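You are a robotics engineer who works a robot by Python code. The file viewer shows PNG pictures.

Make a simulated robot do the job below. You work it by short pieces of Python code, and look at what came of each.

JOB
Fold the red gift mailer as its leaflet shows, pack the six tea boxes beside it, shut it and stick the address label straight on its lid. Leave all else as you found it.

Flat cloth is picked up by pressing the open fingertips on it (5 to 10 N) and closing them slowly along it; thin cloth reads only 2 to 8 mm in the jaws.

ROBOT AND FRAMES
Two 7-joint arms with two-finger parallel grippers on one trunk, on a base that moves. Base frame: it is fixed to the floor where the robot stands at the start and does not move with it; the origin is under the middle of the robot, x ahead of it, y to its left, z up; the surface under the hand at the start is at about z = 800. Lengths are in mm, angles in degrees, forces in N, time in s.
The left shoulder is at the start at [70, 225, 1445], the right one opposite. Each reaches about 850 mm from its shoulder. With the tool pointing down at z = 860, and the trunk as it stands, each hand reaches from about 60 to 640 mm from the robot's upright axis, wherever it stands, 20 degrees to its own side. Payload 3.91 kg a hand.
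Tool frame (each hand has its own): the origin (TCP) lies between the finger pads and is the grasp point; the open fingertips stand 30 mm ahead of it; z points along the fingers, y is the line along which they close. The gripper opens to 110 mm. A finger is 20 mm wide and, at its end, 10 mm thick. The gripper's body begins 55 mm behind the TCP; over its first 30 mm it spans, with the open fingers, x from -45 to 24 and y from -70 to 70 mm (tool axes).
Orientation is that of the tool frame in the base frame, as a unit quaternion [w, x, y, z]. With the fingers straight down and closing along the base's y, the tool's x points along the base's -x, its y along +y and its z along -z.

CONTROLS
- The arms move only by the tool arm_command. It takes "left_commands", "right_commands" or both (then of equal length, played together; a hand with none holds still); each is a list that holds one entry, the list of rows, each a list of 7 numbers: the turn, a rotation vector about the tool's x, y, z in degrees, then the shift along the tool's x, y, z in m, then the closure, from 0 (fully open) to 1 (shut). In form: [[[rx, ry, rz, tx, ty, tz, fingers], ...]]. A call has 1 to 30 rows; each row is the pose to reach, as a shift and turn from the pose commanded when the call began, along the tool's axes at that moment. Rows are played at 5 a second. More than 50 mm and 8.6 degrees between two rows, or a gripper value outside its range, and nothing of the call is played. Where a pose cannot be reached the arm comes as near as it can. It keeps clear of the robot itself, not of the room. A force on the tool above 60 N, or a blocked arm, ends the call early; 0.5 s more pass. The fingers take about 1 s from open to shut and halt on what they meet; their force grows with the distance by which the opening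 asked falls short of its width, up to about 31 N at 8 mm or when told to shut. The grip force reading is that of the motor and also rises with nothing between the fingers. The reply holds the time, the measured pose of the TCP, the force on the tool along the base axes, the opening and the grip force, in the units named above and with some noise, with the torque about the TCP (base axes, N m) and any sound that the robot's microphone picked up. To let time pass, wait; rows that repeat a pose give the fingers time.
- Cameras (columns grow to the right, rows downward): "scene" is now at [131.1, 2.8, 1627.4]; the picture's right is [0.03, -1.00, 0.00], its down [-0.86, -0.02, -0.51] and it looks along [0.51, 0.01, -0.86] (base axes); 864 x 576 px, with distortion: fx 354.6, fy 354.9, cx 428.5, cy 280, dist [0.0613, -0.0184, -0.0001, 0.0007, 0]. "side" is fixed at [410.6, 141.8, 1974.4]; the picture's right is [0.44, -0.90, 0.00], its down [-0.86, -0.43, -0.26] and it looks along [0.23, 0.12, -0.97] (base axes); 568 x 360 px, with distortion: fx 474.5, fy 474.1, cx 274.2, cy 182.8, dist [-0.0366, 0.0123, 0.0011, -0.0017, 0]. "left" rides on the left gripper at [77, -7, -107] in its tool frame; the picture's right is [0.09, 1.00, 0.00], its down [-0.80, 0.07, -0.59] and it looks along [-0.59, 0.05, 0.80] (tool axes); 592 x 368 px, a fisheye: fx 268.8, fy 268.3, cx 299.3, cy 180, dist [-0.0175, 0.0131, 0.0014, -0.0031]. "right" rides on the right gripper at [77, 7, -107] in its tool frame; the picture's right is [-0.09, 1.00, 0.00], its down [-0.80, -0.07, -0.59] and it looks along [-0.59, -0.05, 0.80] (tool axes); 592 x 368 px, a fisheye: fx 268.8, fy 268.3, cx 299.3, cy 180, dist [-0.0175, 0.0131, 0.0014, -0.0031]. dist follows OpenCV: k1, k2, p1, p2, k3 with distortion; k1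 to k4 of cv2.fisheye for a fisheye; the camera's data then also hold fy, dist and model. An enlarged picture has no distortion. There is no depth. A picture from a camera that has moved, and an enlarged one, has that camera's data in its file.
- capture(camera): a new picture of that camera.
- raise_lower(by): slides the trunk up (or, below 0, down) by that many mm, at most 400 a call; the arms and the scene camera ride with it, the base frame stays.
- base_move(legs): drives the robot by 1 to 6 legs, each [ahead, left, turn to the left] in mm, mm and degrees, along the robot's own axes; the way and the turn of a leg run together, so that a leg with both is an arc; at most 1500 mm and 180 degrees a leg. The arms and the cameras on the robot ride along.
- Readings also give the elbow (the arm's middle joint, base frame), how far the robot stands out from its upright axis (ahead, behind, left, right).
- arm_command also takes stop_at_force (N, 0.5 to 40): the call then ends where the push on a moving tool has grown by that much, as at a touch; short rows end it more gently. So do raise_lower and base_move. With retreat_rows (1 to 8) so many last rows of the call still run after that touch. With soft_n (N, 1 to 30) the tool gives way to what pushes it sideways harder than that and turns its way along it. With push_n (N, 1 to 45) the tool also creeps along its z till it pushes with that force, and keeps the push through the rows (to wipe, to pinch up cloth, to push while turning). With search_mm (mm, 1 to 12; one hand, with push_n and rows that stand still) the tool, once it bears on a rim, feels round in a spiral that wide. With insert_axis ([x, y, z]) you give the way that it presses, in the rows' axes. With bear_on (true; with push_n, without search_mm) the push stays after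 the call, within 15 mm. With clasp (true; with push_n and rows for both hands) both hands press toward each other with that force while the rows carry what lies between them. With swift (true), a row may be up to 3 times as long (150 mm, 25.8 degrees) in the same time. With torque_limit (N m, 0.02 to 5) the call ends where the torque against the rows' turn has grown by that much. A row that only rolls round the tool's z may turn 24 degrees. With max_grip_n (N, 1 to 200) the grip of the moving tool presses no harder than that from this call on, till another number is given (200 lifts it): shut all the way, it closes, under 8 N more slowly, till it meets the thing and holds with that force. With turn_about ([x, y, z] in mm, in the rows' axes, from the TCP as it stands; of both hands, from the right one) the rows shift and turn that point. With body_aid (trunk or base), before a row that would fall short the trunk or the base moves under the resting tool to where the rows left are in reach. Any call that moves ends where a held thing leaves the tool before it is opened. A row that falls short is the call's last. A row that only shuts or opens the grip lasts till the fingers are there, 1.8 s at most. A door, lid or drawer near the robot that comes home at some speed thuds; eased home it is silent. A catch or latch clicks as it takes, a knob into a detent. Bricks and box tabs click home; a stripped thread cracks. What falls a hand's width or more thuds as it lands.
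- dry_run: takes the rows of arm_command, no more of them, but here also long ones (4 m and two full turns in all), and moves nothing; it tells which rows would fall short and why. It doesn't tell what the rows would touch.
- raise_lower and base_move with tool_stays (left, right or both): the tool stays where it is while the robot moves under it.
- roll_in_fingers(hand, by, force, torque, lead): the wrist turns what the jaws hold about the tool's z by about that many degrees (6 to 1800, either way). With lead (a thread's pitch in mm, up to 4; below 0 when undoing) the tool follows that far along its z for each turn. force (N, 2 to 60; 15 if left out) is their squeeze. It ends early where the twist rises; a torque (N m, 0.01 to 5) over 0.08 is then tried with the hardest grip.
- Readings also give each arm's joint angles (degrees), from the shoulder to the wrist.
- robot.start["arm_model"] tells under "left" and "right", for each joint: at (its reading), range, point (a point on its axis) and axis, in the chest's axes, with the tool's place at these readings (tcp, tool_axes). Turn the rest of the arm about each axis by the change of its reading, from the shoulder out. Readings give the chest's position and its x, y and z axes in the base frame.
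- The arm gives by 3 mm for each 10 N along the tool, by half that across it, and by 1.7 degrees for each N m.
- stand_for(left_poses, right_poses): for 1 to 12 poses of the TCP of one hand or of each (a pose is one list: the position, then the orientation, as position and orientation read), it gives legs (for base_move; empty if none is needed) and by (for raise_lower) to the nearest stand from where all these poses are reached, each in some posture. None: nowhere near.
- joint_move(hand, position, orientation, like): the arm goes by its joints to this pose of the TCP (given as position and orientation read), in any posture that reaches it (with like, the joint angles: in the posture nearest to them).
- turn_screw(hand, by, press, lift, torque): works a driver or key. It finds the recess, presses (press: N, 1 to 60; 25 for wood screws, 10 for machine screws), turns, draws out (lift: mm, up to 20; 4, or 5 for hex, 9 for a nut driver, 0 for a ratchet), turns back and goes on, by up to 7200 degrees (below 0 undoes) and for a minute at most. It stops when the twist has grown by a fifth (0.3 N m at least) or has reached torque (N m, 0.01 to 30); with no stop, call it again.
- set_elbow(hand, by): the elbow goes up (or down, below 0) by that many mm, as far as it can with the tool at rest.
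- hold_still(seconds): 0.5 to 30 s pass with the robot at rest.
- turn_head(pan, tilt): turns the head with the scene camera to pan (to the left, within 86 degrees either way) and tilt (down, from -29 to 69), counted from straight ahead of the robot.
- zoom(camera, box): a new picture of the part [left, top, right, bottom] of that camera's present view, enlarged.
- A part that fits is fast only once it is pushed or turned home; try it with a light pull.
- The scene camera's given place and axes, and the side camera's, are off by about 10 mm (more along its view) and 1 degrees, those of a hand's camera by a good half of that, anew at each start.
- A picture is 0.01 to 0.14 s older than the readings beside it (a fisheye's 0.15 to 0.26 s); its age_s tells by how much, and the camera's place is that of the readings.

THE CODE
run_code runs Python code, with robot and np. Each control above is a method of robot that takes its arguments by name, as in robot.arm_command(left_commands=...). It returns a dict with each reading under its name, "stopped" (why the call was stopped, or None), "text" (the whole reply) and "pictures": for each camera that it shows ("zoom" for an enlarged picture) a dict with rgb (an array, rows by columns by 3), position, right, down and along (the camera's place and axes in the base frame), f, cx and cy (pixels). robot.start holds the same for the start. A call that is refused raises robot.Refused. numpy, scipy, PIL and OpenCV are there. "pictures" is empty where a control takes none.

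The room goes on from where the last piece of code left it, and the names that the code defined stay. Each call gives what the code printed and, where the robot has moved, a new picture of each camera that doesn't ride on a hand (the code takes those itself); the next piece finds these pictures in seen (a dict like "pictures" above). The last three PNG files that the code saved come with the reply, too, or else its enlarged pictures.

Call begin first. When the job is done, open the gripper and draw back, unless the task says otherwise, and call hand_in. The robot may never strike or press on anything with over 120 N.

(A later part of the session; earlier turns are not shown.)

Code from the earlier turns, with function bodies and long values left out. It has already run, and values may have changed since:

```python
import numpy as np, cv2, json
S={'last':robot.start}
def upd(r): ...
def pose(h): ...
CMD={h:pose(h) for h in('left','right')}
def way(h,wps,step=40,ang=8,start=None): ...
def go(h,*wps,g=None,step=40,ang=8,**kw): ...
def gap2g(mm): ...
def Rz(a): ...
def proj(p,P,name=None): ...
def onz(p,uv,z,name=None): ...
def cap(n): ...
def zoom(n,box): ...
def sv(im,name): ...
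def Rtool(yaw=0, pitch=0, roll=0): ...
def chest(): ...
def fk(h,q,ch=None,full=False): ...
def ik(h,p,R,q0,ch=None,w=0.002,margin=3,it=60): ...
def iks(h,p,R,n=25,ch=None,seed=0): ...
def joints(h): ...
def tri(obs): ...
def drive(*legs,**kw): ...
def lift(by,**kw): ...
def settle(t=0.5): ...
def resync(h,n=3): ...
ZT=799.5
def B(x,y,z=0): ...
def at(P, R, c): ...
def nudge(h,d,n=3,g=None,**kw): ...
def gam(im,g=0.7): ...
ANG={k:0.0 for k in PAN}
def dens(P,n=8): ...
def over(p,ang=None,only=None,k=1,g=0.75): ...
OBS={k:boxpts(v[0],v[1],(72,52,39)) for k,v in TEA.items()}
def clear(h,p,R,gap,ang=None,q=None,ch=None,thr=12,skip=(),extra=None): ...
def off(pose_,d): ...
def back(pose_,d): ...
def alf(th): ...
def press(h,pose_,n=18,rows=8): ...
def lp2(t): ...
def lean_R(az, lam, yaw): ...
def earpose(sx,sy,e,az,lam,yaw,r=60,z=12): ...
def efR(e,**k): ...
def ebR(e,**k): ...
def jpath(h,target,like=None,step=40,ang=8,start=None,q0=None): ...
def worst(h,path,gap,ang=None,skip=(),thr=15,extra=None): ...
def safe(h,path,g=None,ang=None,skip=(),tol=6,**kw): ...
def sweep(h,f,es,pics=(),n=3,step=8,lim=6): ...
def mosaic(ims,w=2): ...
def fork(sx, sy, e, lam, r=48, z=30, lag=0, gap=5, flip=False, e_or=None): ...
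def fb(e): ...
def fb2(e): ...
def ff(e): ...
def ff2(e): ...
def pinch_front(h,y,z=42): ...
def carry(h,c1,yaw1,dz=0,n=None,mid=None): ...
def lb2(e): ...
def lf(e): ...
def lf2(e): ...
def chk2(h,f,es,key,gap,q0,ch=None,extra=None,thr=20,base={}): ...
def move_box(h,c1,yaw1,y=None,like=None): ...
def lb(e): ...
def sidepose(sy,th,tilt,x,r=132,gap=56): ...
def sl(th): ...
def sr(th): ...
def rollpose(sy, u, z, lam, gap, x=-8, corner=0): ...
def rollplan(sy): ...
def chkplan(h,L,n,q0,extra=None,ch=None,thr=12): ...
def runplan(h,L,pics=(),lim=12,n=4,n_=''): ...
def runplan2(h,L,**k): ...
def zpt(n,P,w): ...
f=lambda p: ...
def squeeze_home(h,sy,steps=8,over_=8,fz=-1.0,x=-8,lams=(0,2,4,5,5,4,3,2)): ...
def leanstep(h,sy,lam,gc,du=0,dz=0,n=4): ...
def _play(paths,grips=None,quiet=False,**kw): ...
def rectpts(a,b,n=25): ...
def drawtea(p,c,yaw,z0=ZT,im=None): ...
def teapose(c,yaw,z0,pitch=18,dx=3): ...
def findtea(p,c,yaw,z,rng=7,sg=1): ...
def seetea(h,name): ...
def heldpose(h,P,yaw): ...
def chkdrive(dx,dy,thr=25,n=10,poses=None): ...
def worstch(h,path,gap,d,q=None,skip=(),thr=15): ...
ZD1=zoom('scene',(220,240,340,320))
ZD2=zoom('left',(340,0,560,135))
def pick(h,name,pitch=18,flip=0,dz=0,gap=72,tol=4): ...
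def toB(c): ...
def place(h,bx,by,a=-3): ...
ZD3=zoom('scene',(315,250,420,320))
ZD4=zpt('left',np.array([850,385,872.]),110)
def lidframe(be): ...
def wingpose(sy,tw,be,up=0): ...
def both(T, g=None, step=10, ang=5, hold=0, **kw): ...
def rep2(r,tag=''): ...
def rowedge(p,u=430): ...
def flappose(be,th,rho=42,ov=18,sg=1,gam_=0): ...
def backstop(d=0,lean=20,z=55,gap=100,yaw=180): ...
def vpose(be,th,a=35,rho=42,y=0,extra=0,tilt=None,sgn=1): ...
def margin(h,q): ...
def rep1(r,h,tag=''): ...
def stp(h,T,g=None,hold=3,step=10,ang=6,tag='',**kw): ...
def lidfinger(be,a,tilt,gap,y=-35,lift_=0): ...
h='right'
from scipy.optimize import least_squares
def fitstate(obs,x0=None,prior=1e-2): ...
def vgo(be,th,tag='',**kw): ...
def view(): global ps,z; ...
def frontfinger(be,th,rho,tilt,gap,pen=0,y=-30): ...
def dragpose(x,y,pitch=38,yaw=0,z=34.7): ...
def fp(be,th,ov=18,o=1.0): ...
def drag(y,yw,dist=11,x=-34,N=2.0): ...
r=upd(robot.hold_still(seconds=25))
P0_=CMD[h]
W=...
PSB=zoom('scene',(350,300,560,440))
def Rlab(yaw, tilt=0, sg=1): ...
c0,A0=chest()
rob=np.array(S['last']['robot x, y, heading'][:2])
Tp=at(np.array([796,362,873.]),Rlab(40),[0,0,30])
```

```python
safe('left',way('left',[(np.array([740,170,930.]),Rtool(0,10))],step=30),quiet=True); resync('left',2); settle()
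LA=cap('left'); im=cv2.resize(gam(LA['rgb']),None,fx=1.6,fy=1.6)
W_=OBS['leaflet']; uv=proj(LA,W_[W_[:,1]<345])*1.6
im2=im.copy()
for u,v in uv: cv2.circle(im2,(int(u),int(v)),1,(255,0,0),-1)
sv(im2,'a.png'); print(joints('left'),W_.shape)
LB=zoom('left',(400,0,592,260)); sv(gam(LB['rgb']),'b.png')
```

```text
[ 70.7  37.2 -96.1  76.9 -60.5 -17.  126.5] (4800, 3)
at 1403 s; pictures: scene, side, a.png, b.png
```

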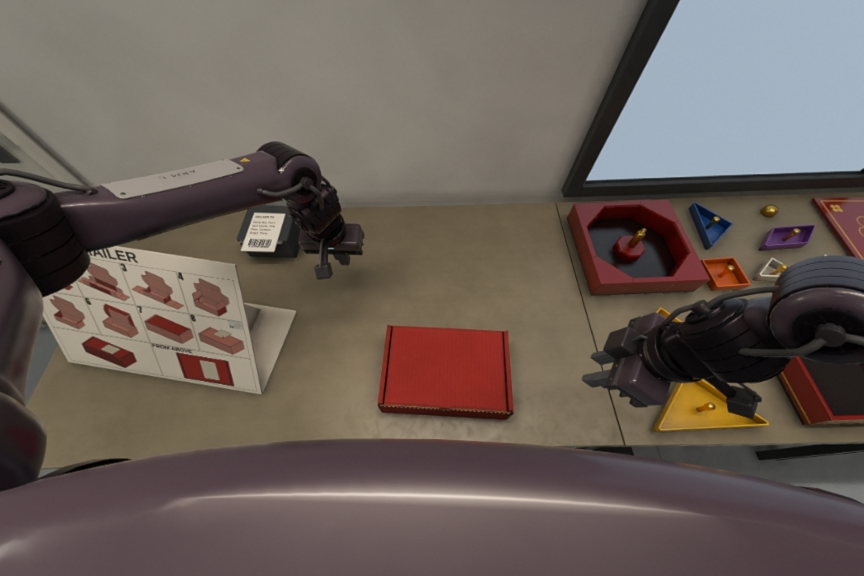

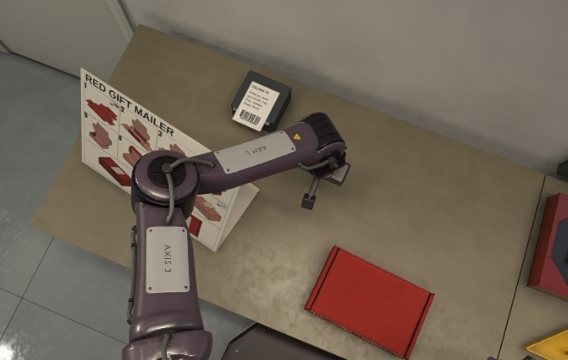

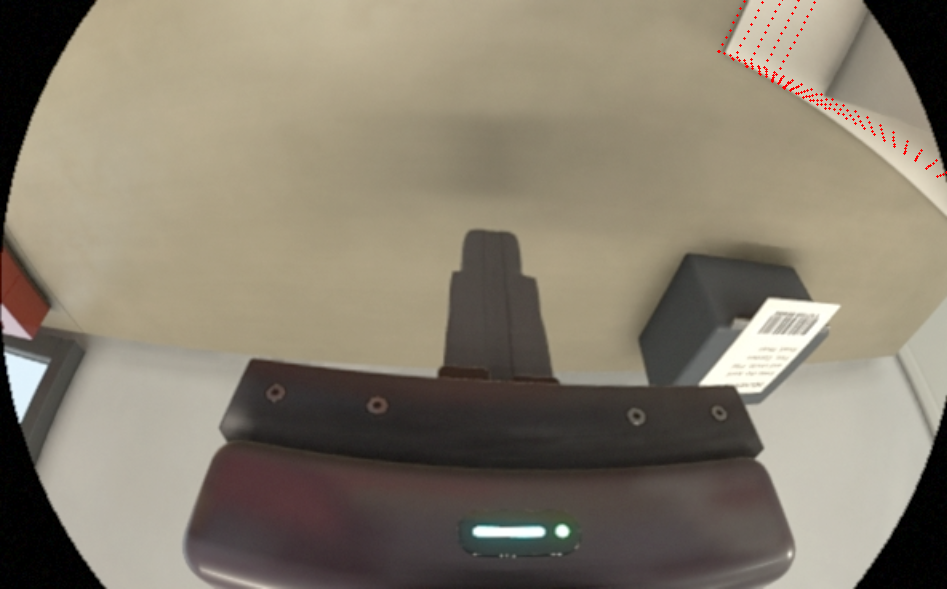

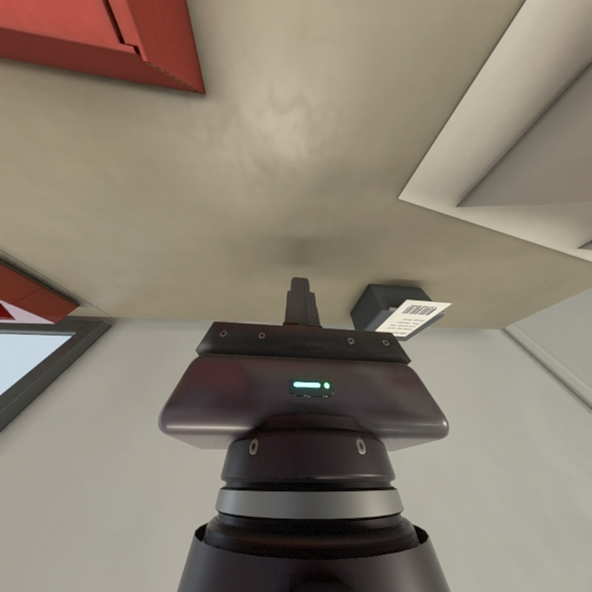

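```python
gf=onz(LA,(826/1.6,95/1.6),ZT+3); print('gusset foot',gf)
def quad(a,b,c,d,n=40):
    a,b,c,d=map(lambda v:np.array(v,float),(a,b,c,d)); s,t=np.meshgrid(np.linspace(0,1,n),np.linspace(0,1,n)); s=s.reshape(-1,1); t=t.reshape(-1,1)
    return (a*(1-s)+b*s)*(1-t)+(d*(1-s)+c*s)*t
OBS['leaflet']=np.vstack([quad((481,321,800),(538,742,800),(688,717,1061),(631,296,1061)),quad((481,321,804),(538,742,804),(726,711,804),(669,290,804)),quad((490,385,800),(680,360,800),(645,362,1061),(640,365,1061),30)])
LC=zpt('left',np.array([835,385,873.]),55); sv(gam(LC['rgb']),'a.png')
SD=zpt('scene',np.array([850,385,873.]),30); sv(gam(SD['rgb']),'b.png')
```

```text
gusset foot [[668.7 378.3 802.5]]
at 1403 s; pictures: a.png, b.png
```

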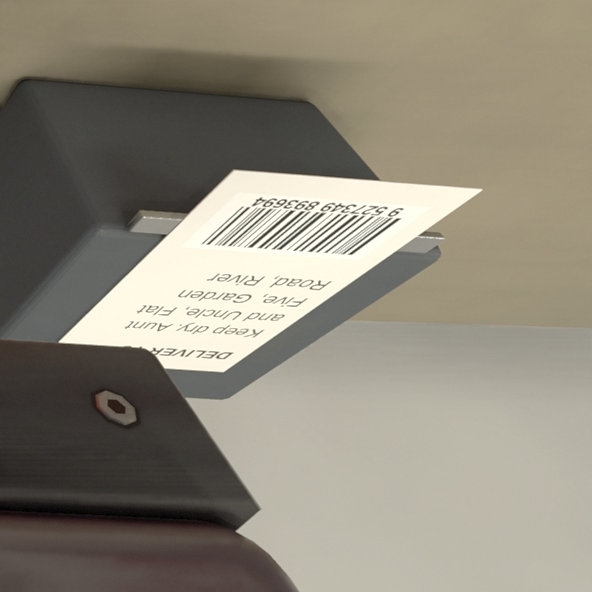

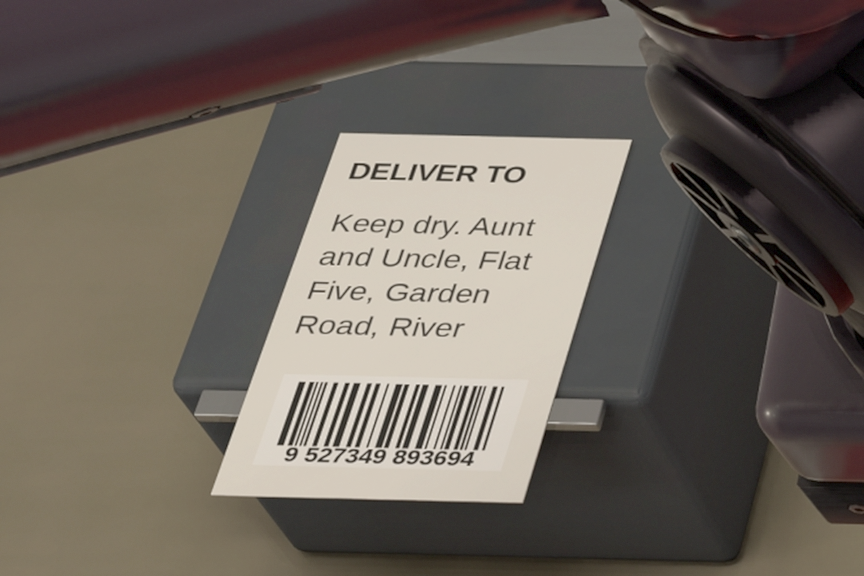

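```python
LAB={}
for n,o in [('FR',[(ZD1,(371,523)),(ZD2,(95,181)),(ZD3,(505,519)),(ZD4,(204,131)),(LC,(233,170)),(SD,(524,502))]),
 ('FL',[(ZD1,(111,516)),(ZD3,(207,511)),(ZD4,(342,65)),(LC,(482,189)),(SD,(211,494))]),
 ('BR',[(ZD1,(460,192)),(ZD2,(105,519)),(ZD3,(548,141)),(ZD4,(317,331)),(SD,(632,140))]),
 ('BL',[(ZD2,(276,463)),(ZD3,(272,133)),(ZD4,(428,293)),(LC,(226,372)),(SD,(340,133))]),
 ('barR',[(ZD2,(62,316)),(ZD3,(562,438)),(ZD4,(216,191)),(LC,(141,217)),(SD,(601,424))])]:
    LAB[n],e=tri(o); print(n,LAB[n],e)
c0,A0=chest(); rob=np.array(S['last']['robot x, y, heading'][:2])
Tp=at(np.array([796,362,873.]),Rlab(43),[0,0,30])
for X,Y,Z in((280,250,-100),(280,300,-60),(330,300,0),(330,250,-50),(300,200,-100)):
    ch=(c0+[X-rob[0],Y-rob[1],Z],A0)
    q,e=ik('right',*Tp,[30,25,-90,80,40,10,-45],ch); print(X,Y,Z,q.round(),round(e),fk('right',q,ch,True)[2][3].round(),[a for a in clear('right',*Tp,20,None,q,ch,thr=30) if a[2] not in('disp',)][:4])
Tq=at(B(-46,-25,86),Rlab(43,7),[0,0,30])
for X,Y,Z in((0,-150,-100),(60,-150,-100),(60,-100,-50),(100,-130,-100),(100,-200,-100)):
    ch=(c0+[X-rob[0],Y-rob[1],Z],A0)
    q,e=ik('right',*Tq,[30,25,-90,80,40,10,-45],ch); ql,el=ik('left',B(35,0,104),Rtool(-20,10),[63,30,-105,85,-55,-15,120],ch)
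    print(X,Y,Z,q.round(),round(e),fk('right',q,ch,True)[2][3].round(),clear('right',*Tq,1,None,q,ch,thr=12)[:4],'L',ql.round(),round(el))
```

```text
FR [784.1 346.1 875.2] [0.9 1.  1.  0.9 1.3 1.1]
FL [783.6 421.9 875.8] [0.4 0.8 1.  1.2 0.8]
BR [898.3 346.3 874.7] [0.4 1.1 0.7 0.2 0.7]
BL [896.4 421.9 877.3] [0.6 0.8 1.  1.6 1.1]
barR [808.5 334.3 874.1] [0.9 1.3 1.1 1.3 1.7]
280 250 -100 [ 29.  20. -90.  76.  39.   5. -47.] 0 [ 491.  -63. 1028.] [(9.5, 'body', 'table'), (12.2, 'body', 'leaflet'), (15.2, 'fore', 'outL'), (15.2, 'fore', 'spL')]
280 300 -60 [ 27.  23. -89.  71.  41.  12. -43.] 0 [ 478.  -27. 1067.] [(9.5, 'body', 'table'), (12.2, 'body', 'leaflet'), (20.4, 'j6', 'table')]
330 300 0 [ 19.  17. -90.  59.  47.  20. -42.] 0 [ 496.    3. 1104.] [(9.5, 'body', 'table'), (12.2, 'body', 'leaflet'), (20.2, 'j6', 'table')]
330 250 -50 [ 22.  17. -92.  70.  45.  10. -48.] 0 [ 511.  -48. 1059.] [(9.5, 'body', 'table'), (12.2, 'body', 'leaflet'), (21.7, 'j6', 'table'), (28.5, 'j5', 'table')]
300 200 -100 [ 28.  13. -90.  73.  41.   2. -50.] 0 [ 507.  -76. 1017.] [(8.7, 'fore', 'outL'), (8.7, 'fore', 'spL'), (9.5, 'body', 'table'), (12.0, 'fore', 'inL')]
0 -150 -100 [ 30.  33. -92.  94.  36.  -5. -49.] 0 [ 202. -525. 1053.] [(0.3, 'fing+', 'flap'), (1.5, 'fing+', 'front'), (1.9, 'fing+', 'lid'), (2.9, 'tip+', 'lid')] L [ 80.  24. -97.  75. -68. -11. 120.] 0
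60 -150 -100 [ 25.  35. -95. 101.  43.  -6. -56.] 0 [ 238. -535. 1047.] [(0.3, 'fing+', 'flap'), (1.5, 'fing+', 'front'), (1.9, 'fing+', 'lid'), (2.9, 'tip+', 'lid')] L [ 79.  31. -97.  91. -70. -16. 128.] 0
60 -100 -50 [ 23.  38. -95.  93.  44.   4. -51.] 0 [ 223. -499. 1100.] [(0.3, 'fing+', 'flap'), (1.5, 'fing+', 'front'), (1.9, 'fing+', 'lid'), (2.9, 'tip+', 'lid')] L [ 74.  21. -99.  82. -65. -19. 128.] 0
100 -130 -100 [ 22.  39. -98. 106.  47.  -3. -60.] 0 [ 258. -534. 1052.] [(0.3, 'fing+', 'flap'), (1.5, 'fing+', 'front'), (1.9, 'fing+', 'lid'), (2.9, 'tip+', 'lid')] L [ 78.  30. -97.  99. -72. -20. 136.] 0
100 -200 -100 [ 21.  27. -97. 100.  47.  -8. -63.] 0 [ 268. -548. 1022.] [(0.3, 'fing+', 'flap'), (1.5, 'fing+', 'front'), (1.9, 'fing+', 'lid'), (2.9, 'tip+', 'lid')] L [ 79.  43. -98. 104. -68. -18. 128.] 0
at 1403 s; pictures: none, as the robot has not moved
```

```python
safe('left',way('left',[(np.array([720,190,1090.]),Rtool(-25,10))],step=30),quiet=True)
T=at(np.array([600,-40,1000.]),Rlab(43),[0,0,30])
q,e=ik('right',*T,[25,35,-95,95,43,0,-50]); print(q,e,joints('right'))
pa=jpath('right',T,like=q,step=30,ang=7); print(len(pa),worst('right',pa,30,thr=25))
safe('right',pa,g=gap2g(22),quiet=True,tol=15); resync('right',2); print(joints('right'))
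w=chkdrive(140,0,thr=25); print(w); assert not w
drive([140,0,0]); resync('right',2); resync('left',2)
w=chkdrive(0,333,thr=30); print(w); assert not w
drive([0,333,0]); resync('right',2); resync('left',2)
```

```text
[ 23.5  46.3 -97.2 103.9  49.4   8.  -52.5] 0.08460134605108507 [  96.9   89.1 -123.1  138.4  -56.7  -15.3   72.1]
19 ([], np.float64(0.014541840416193608))
[  37.8   42.7 -117.   101.5   61.9    2.2  -46.1]
{}
t=1412.4 | L p=[861.6, 189.0, 1088.2] F=[-0.4, -0.1, 0.0] gap=0.1 gf=24.4 | R p=[721.0, -62.4, 998.4] F=[-0.3, 0.6, 0.4] gap=22.6 gf=0.0
[328.2, -36.6, 0.2]
{}
t=1417.0 | L p=[861.0, 518.7, 1090.5] F=[0.4, 0.9, -0.4] gap=0.1 gf=24.6 | R p=[720.0, 266.7, 996.8] F=[-0.6, 0.0, -0.7] gap=22.6 gf=0.2
[327.9, 295.2, -0.2]
at 1419 s; pictures: scene, side
```

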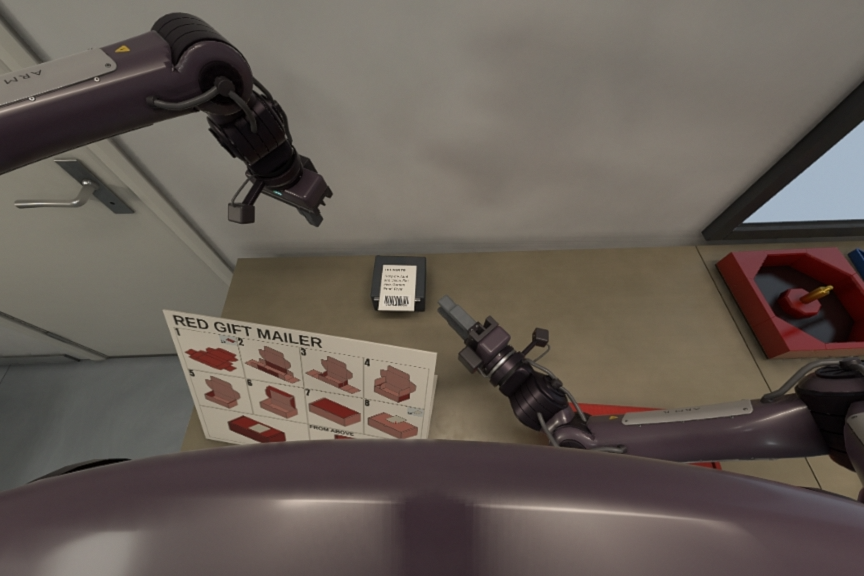

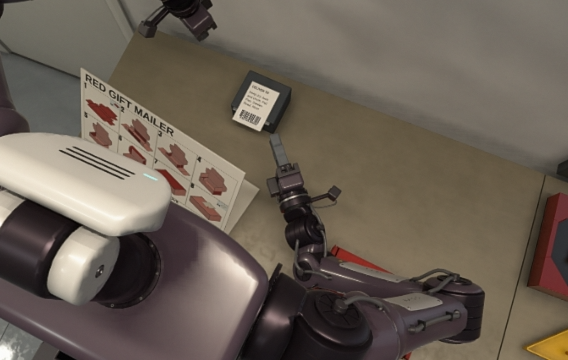

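```python
Tp=at(np.array([795.5,361,875.3]),Rlab(43),[0,0,30])
pa=way('right',[off(back(Tp,38),[0,0,60]),back(Tp,38)],step=15); print(worst('right',pa,22,thr=25))
safe('right',pa,quiet=True,tol=5,stop_at_force=6); assert not S['last']['stopped']; resync('right',3)
safe('left',way('left',[(np.array([860,420,1030.]),Rtool(-10,5))],step=25),g=gap2g(90),quiet=True,tol=25); settle(); settle()
print(pose('right')[0],CMD['right'][0],joints('right'))
RC=zpt('right',np.array([800,365,875.]),60)
def dlab(p,C=None,k=1):
    im=gam(p['rgb']).copy(); C=np.array([LAB[n] for n in('FR','FL','BL','BR')]) if C is None else C
    uv=proj(p,dens(C)); cv2.polylines(im,[(uv*16).astype(np.int32)],True,(255,0,255),1,cv2.LINE_AA,4); return im
LC=zpt('left',np.array([820,370,875.]),90)
sv(np.hstack([dlab(RC),dlab(LC)]),'a.png'); sv(gam(RC['rgb']),'b.png')
```

```text
([(11.8, 'body', 'table'), (12.7, 'body', 'leaflet'), (20.5, 'j6', 'table'), (21.1, 'j5', 'outL'), (21.1, 'j5', 'spL')], np.float64(0.01089959152702523))
[744.8 313.  875.1] [744.8 315.  875.8] [  25.7   20.6 -109.6   61.4   62.6   10.4  -32.5]
at 1429 s; pictures: scene, side, a.png, b.png
```

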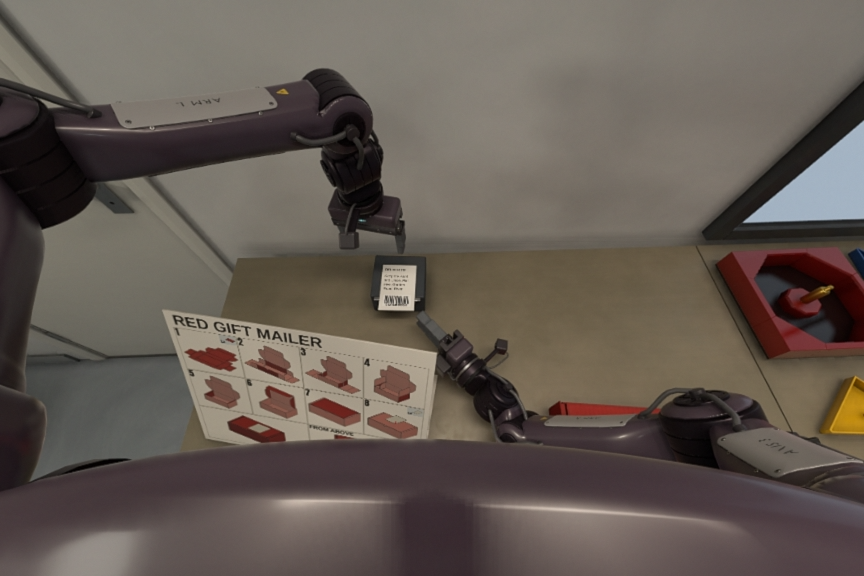

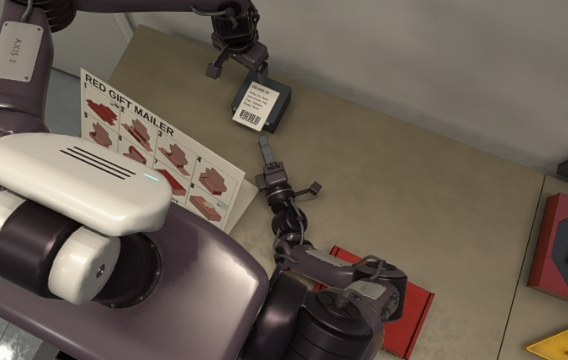

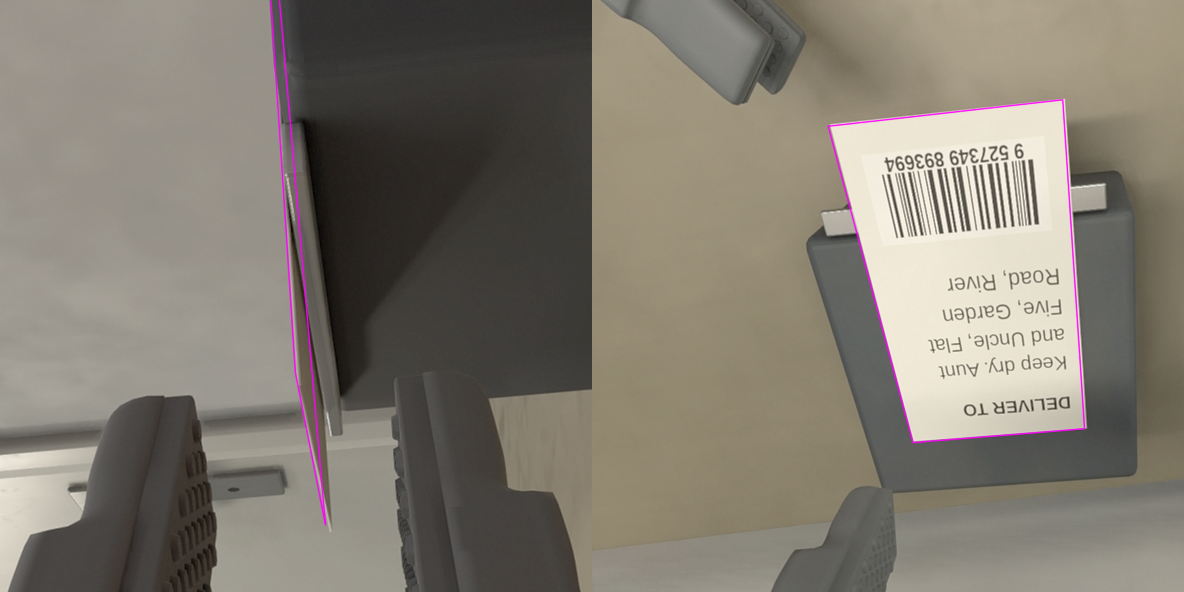

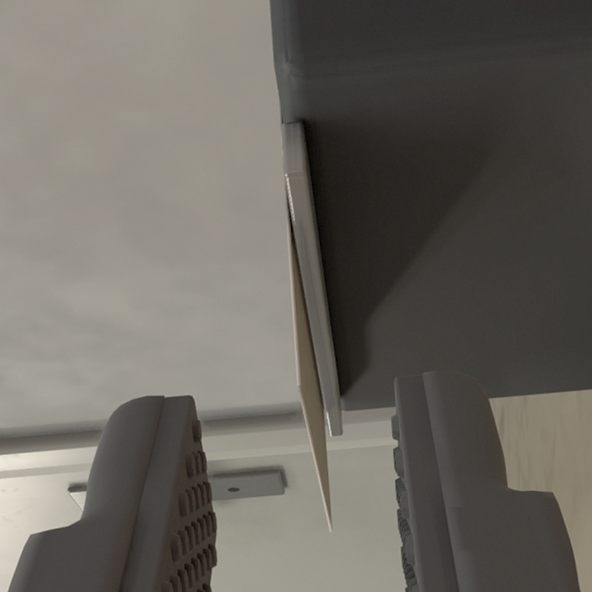

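```python
h='right'; Tp=at(np.array([795.0,361.5,875.1]),Rlab(43),[0,0,30])
r=stp(h,Tp,step=6,stop_at_force=3,tag='in'); assert not r['stopped']; resync(h,3); r=stp(h,Tp,tag='fine')
r=stp(h,Tp,g=gap2g(8),hold=5,tag='near'); settle()
RC=zpt('right',np.array([800,365,875.]),60); LC=zpt('left',np.array([820,370,875.]),90)
sv(np.hstack([dlab(RC),dlab(LC)]),'a.png')
r=stp(h,Tp,g=1.0,hold=7,tag='pinch'); print(r['right_grip_force']); settle()
RC=zpt('right',np.array([800,365,875.]),60); LC=zpt('left',np.array([820,370,875.]),90)
sv(np.hstack([dlab(RC),dlab(LC)]),'b.png')
```

```text
in F[ 0.  -0.1  0. ] M[0.02, 0.03, 0.0] gap 22.6 err[ 1.7 -1.4 -1. ] 
fine F[ 0.2 -0.1  0. ] M[0.06, -0.01, -0.01] gap 22.6 err[-0.5 -0.1 -1.1] 
near F[ 0.2  0.  -0.1] M[-0.01, 0.02, 0.01] gap 8.4 err[-0.5  0.2 -1. ] 
pinch F[-0.3 -0.2  2.1] M[0.05, -0.05, -0.02] gap 0.0 err[-2.3 -0.8 -0.7] 
28.8
at 1439 s; pictures: scene, side, a.png, b.png
```

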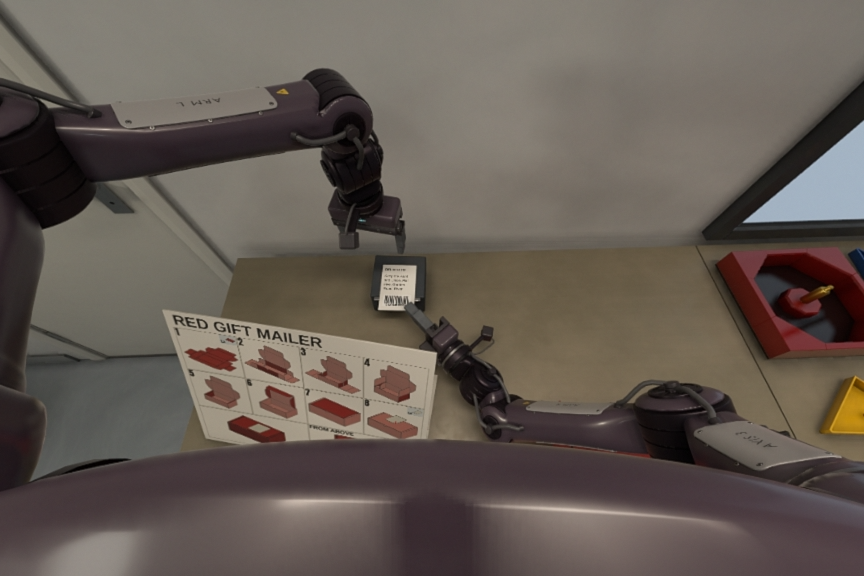

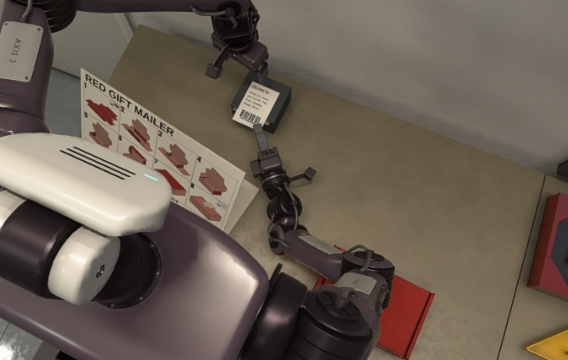

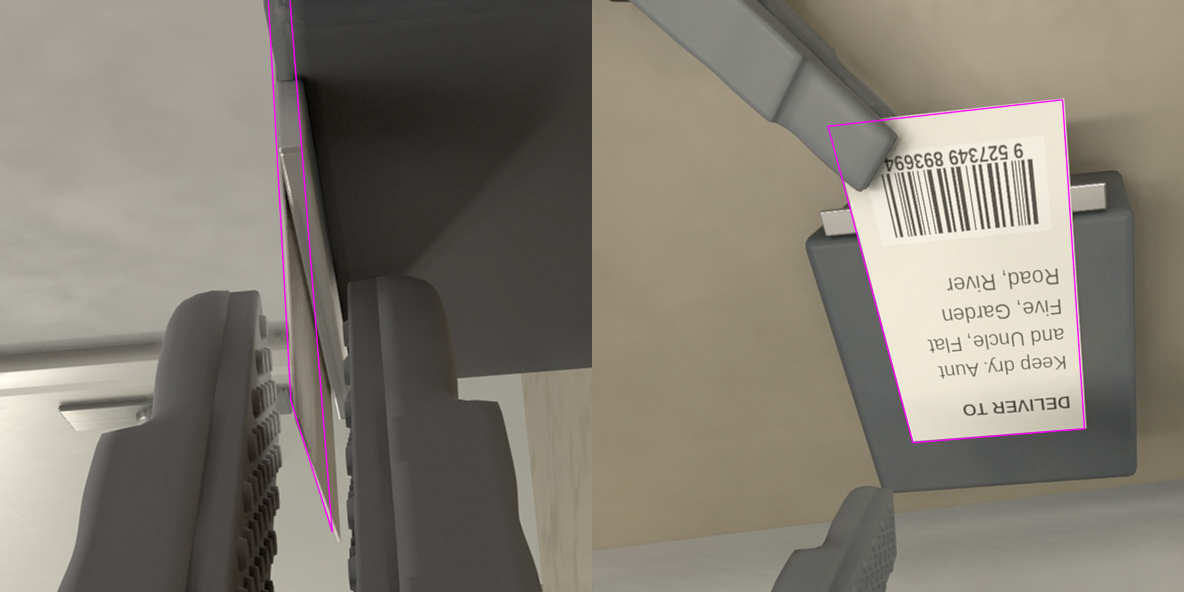

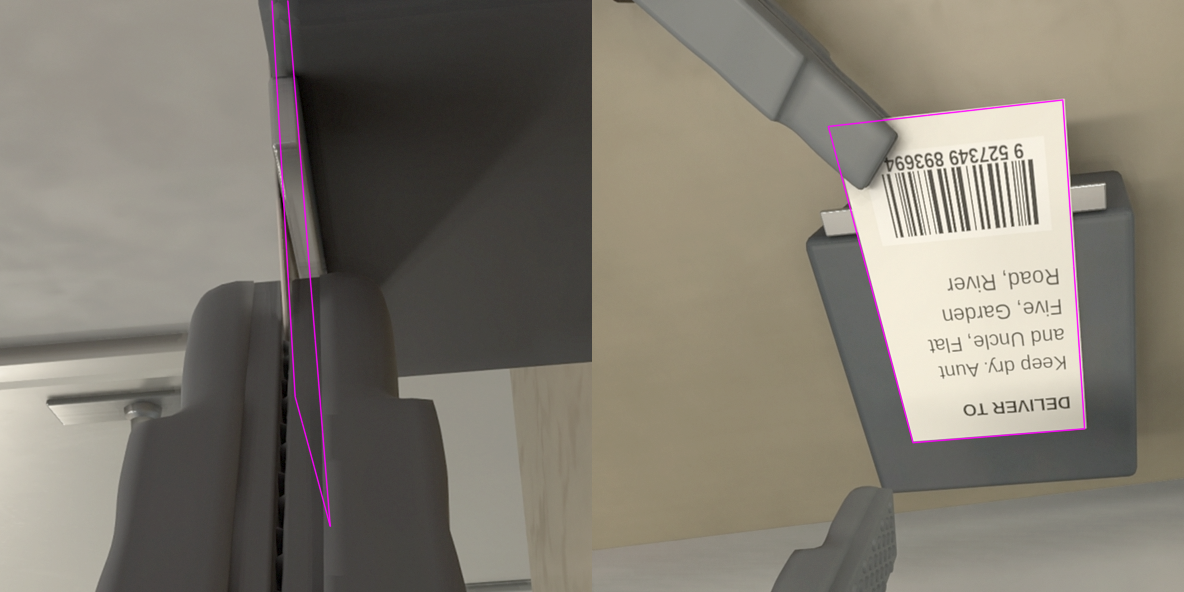

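```python
for d in([0,0,0.7],[-1.5,0,0.3],[-1.5,0,0.3],[-2,0,0.4],[-2,0,0.5],[-3,0,0.7],[-4,0,1]):
    F=nudge(h,d,n=3); print(d,F,pose(h)[0],S['last']['right_wrist_torque'],S['last']['stopped'])
    if np.linalg.norm(F)>9: break
settle()
RC=zpt('right',np.array([800,365,875.]),90); LC=zpt('left',np.array([820,370,875.]),90)
sv(np.hstack([gam(RC['rgb']),dlab(LC)]),'b.png')
```

```text
[0, 0, 0.7] [ 0.1 -0.4  0.7] [770.8 340.3 874.6] [0.04, -0.02, -0.03] None
[-1.5, 0, 0.3] [0.3 0.1 0.3] [770.2 340.7 876.3] [0.0, 0.02, -0.01] None
[-1.5, 0, 0.3] [0.4 0.1 0. ] [769.1 341.  876.1] [0.0, 0.01, 0.02] None
[-2, 0, 0.4] [0.1 0.6 0.2] [766.8 341.1 877.5] [0.01, 0.0, 0.02] None
[-2, 0, 0.5] [0.3 0.2 0.1] [764.6 341.8 877.2] [0.01, -0.02, 0.0] None
[-3, 0, 0.7] [-0.1 -0.4  0. ] [761.9 343.1 877.7] [0.0, 0.0, -0.01] None
[-4, 0, 1] [ 0.   0.1 -0. ] [758.  342.6 878. ] [0.01, 0.0, 0.01] None
at 1445 s; pictures: scene, side, b.png
```

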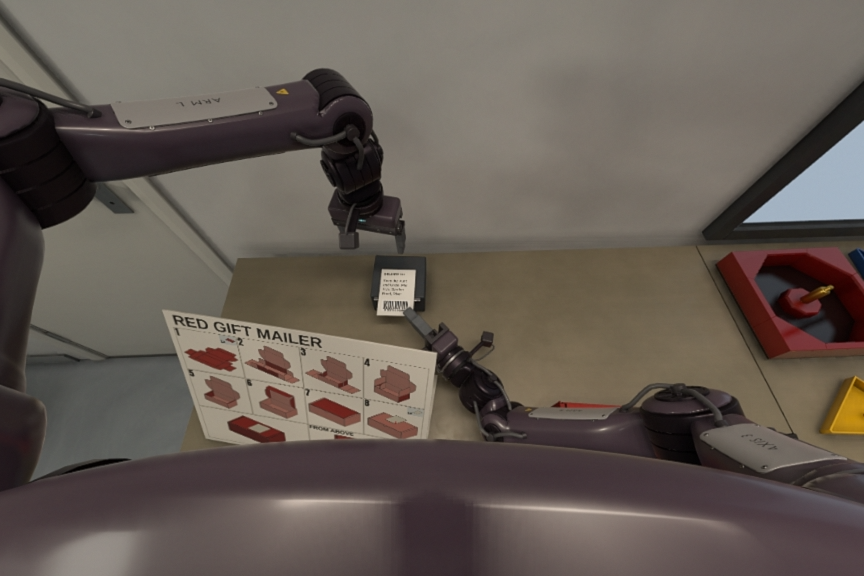

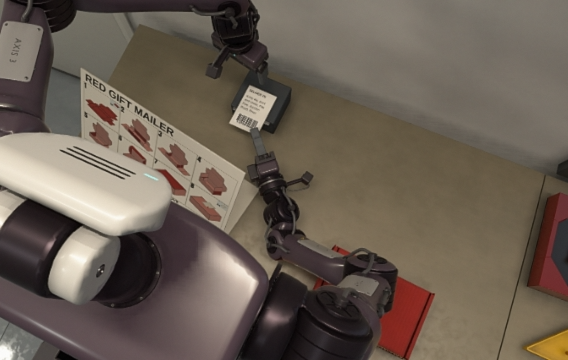

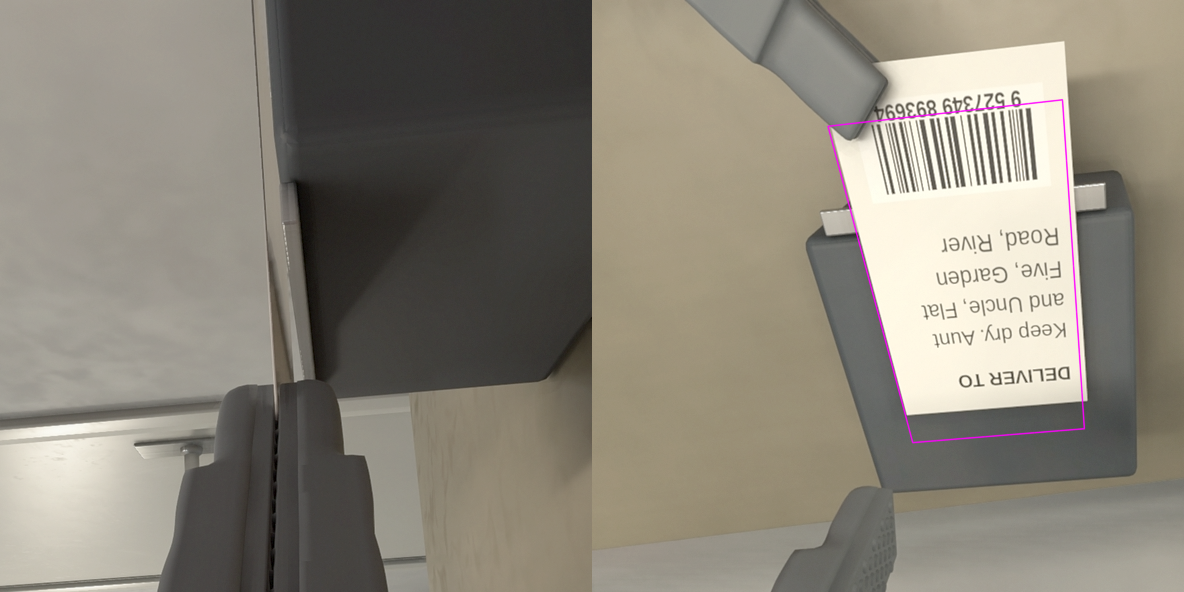

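```python
go(h,off(CMD[h],[0,-3,15]),off(CMD[h],[0,-25,50]),step=8,quiet=True); settle(); settle()
p,R=pose(h)
Tg=Tp; LOC=np.array([(LAB[n]*[1,1,0]+[0,0,875.1]-Tg[0])@Tg[1] for n in('FR','FL','BL','BR')]); print(LOC)
C=LOC@R.T+p
LC=zpt('left',C.mean(0),110); SD=zpt('scene',C.mean(0),40); RC=cap('right')
sv(dlab(LC,C),'a.png'); sv(dlab(SD,C),'b.png'); RZ=zpt('right',C.mean(0),140); sv(np.hstack([gam(RZ['rgb']),dlab(RZ,C)]),'c.png')
```

```text
[[  3.8   0.   11.5]
 [-52.    0.   62.9]
 [ 25.    0.  145.4]
 [ 81.6   0.   95.2]]
at 1448 s; pictures: scene, side, a.png, b.png, c.png
```

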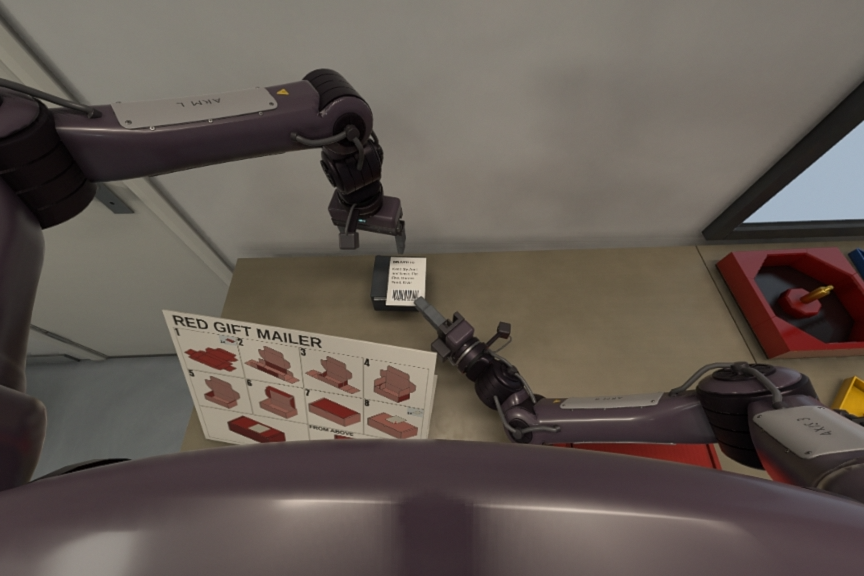

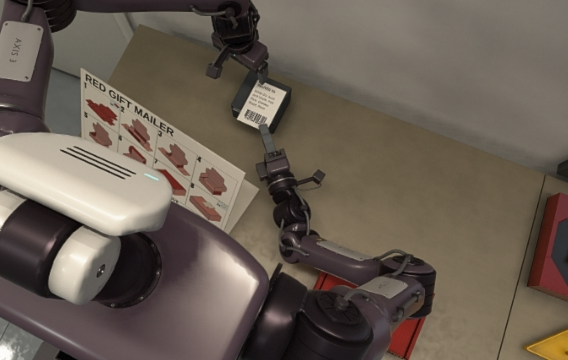

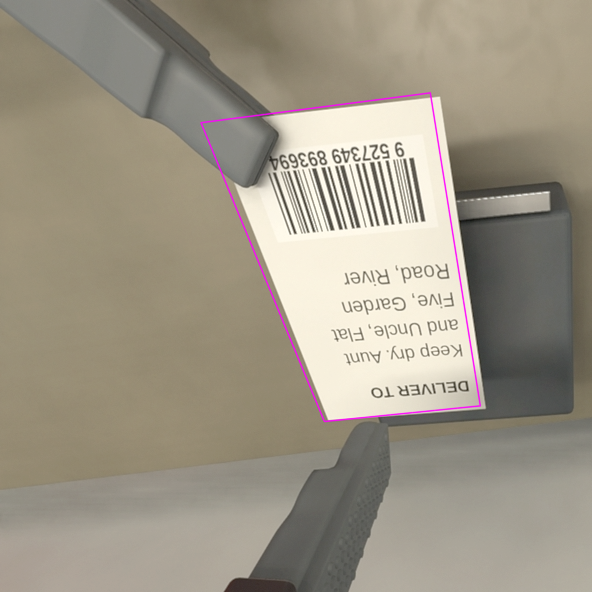

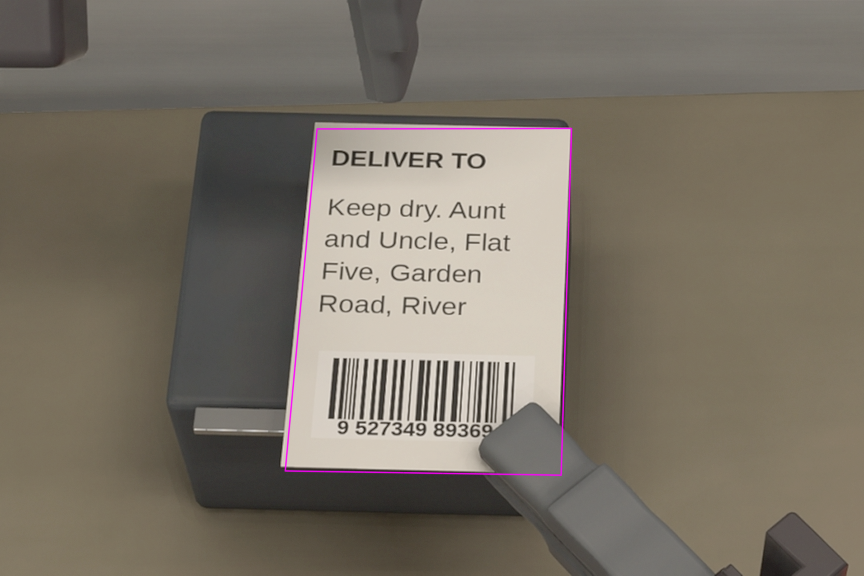

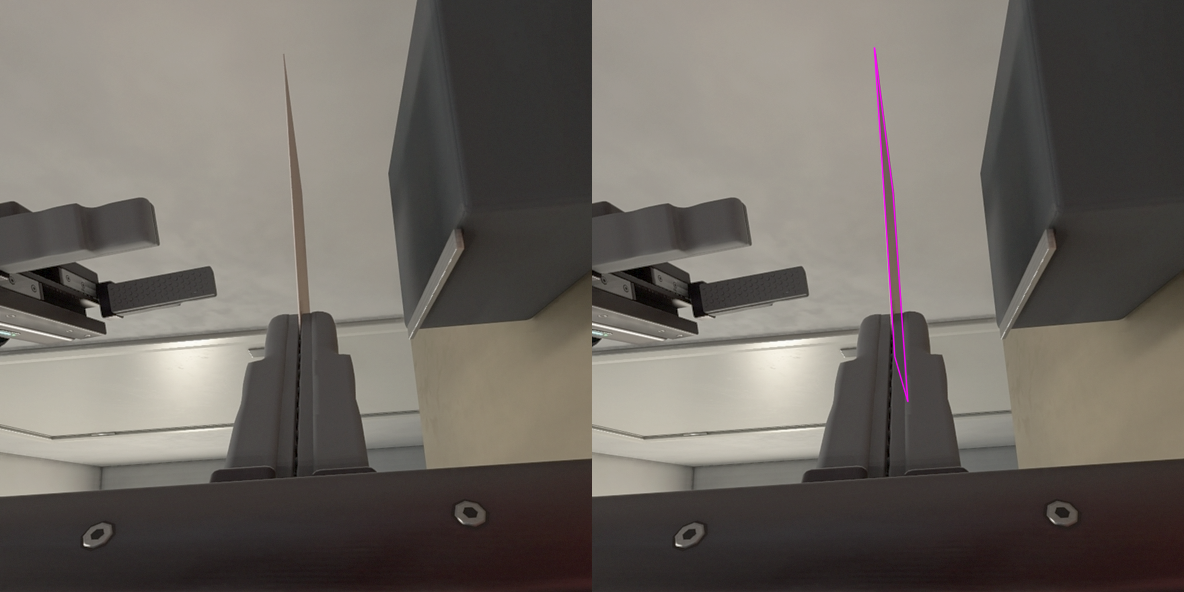

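```python
def fitlabel(obs,p,R,x0=(0,0,0)):
    # label pose in tool frame: shift (x,z) and turn about tool y
    base=np.array([[-57,-38],[-57,38],[57,38],[57,-38.]])
    def corners(x):
        W=np.c_[base@Rz(x[2])[:2,:2].T+[841+x[0],384+x[1]],np.full(4,875.1)]; return (W-Tg[0])@Tg[1]
    def res(x):
        C=corners(x)@R.T+p; return np.concatenate([proj(pic,C[i])[0]-uv for pic,i,uv in obs])
    s=least_squares(res,x0); print(s.x.round(2),res(s.x).round(1)); return corners(s.x)
LOC=fitlabel([(LC,1,(440,97)),(LC,2,(485,408)),(LC,3,(329,421)),(SD,1,(281,466)),(SD,2,(315,123)),(SD,3,(571,128))],p,R); print(LOC)
safe('left',way('left',[(np.array([860,520,1090.]),Rtool(-25,10))],step=25),g=gap2g(40),quiet=True,tol=25)
safe('right',way('right',[(np.array([725,262,995.]),CMD['right'][1])],step=20),quiet=True,tol=20); settle()
w=chkdrive(0,-435,thr=30,n=20); print(w); assert not w
drive([0,-435,0]); resync('right',2); resync('left',2)
w=chkdrive(-245,0,thr=30); print(w); assert not w
drive([-245,0,0]); lift(-60); resync('right',2); resync('left',2)
```

```text
[ 0.6  1.4 -0.4] [-3.5 -0.1 -1.9  1.8 -3.6  0.  -2.6  0.2 -1.6 -1.5 -2.3 -0.2]
[[  2.8   0.   12.9]
 [-52.5   0.   65.1]
 [ 25.8   0.  148. ]
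 [ 81.1   0.   95.7]]
{}
t=1459.3 | L p=[858.9, 122.8, 1088.7] F=[0.7, 0.1, -0.1] gap=40.2 gf=0.0 | R p=[723.1, -133.2, 995.5] F=[-0.1, 0.3, 0.4] gap=0.0 gf=28.9 STOP:stopped in leg 1: the robot was blocked (the scanner: something stands in the base's way); the commanded pose is now the measured one
[327.7, -100.5, -0.1]
{}
t=1463.8 | L p=[613.2, 122.0, 1089.9] F=[-0.1, 0.0, -0.4] gap=40.2 gf=0.0 | R p=[475.7, -133.8, 995.8] F=[0.1, 0.9, 0.2] gap=0.0 gf=28.8
[81.3, -102.4, -0.2]
t=1465.1 | L p=[612.7, 121.6, 1029.4] F=[0.0, -0.5, 0.2] gap=40.2 gf=0.0 | R p=[476.7, -134.0, 935.0] F=[0.3, 0.4, -0.6] gap=0.0 gf=28.7
[85.9, -99.1, 1327.3]
at 1467 s; pictures: scene, side
```

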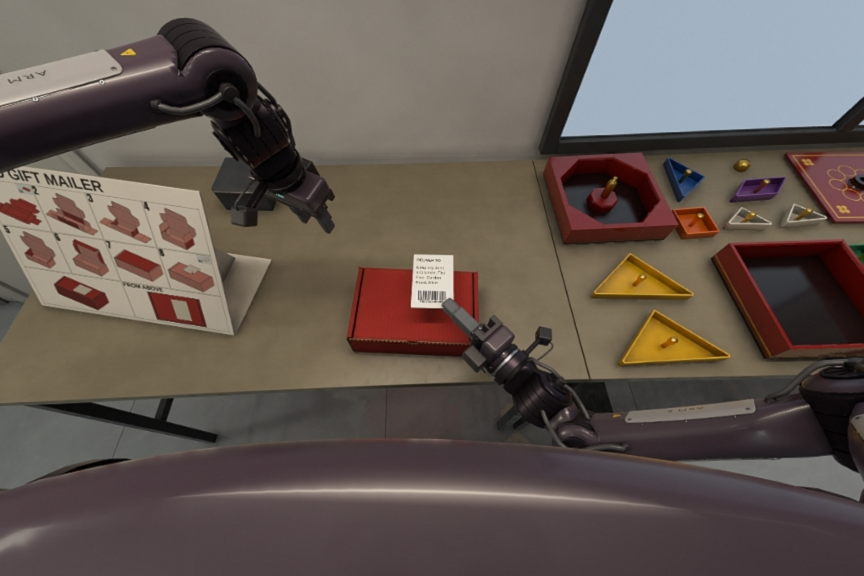

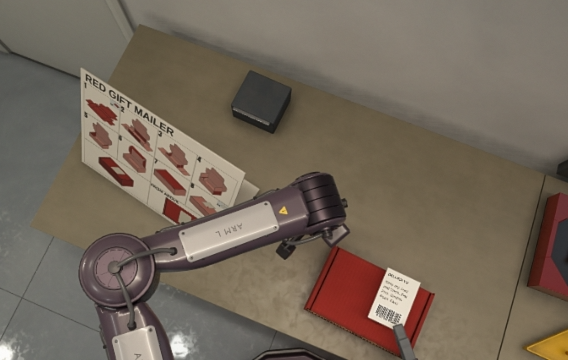

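```python
print(clear('right',*pose('right'),1,thr=20)[:5])
go('right',off(CMD['right'],[-15,0,30]),off(CMD['right'],[-30,-150,50]),step=15,quiet=True)
safe('left',way('left',[(np.array([600,-50,1020.]),Rtool(0,0))],step=25),g=gap2g(100),quiet=True); resync('left',2); settle()
PSB=zoom('scene',(330,245,500,365)); sv(over(PSB,only=('lid',)),'a.png')
LB=cap('left'); LZ=zpt('left',B(0,0,74),175); sv(np.hstack([gam(LZ['rgb']),over(LZ,only=('lid',))]),'b.png'); print(joints('left'))
```

```text
[(2.9, 'body', 'outR'), (5.8, 'body', 'front'), (6.1, 'body', 'efR'), (6.2, 'body', 'spR'), (10.7, 'body', 'inR')]
[  99.4   15.2 -110.9   82.5  -72.7   11.1  157.4]
at 1475 s; pictures: scene, side, a.png, b.png
```

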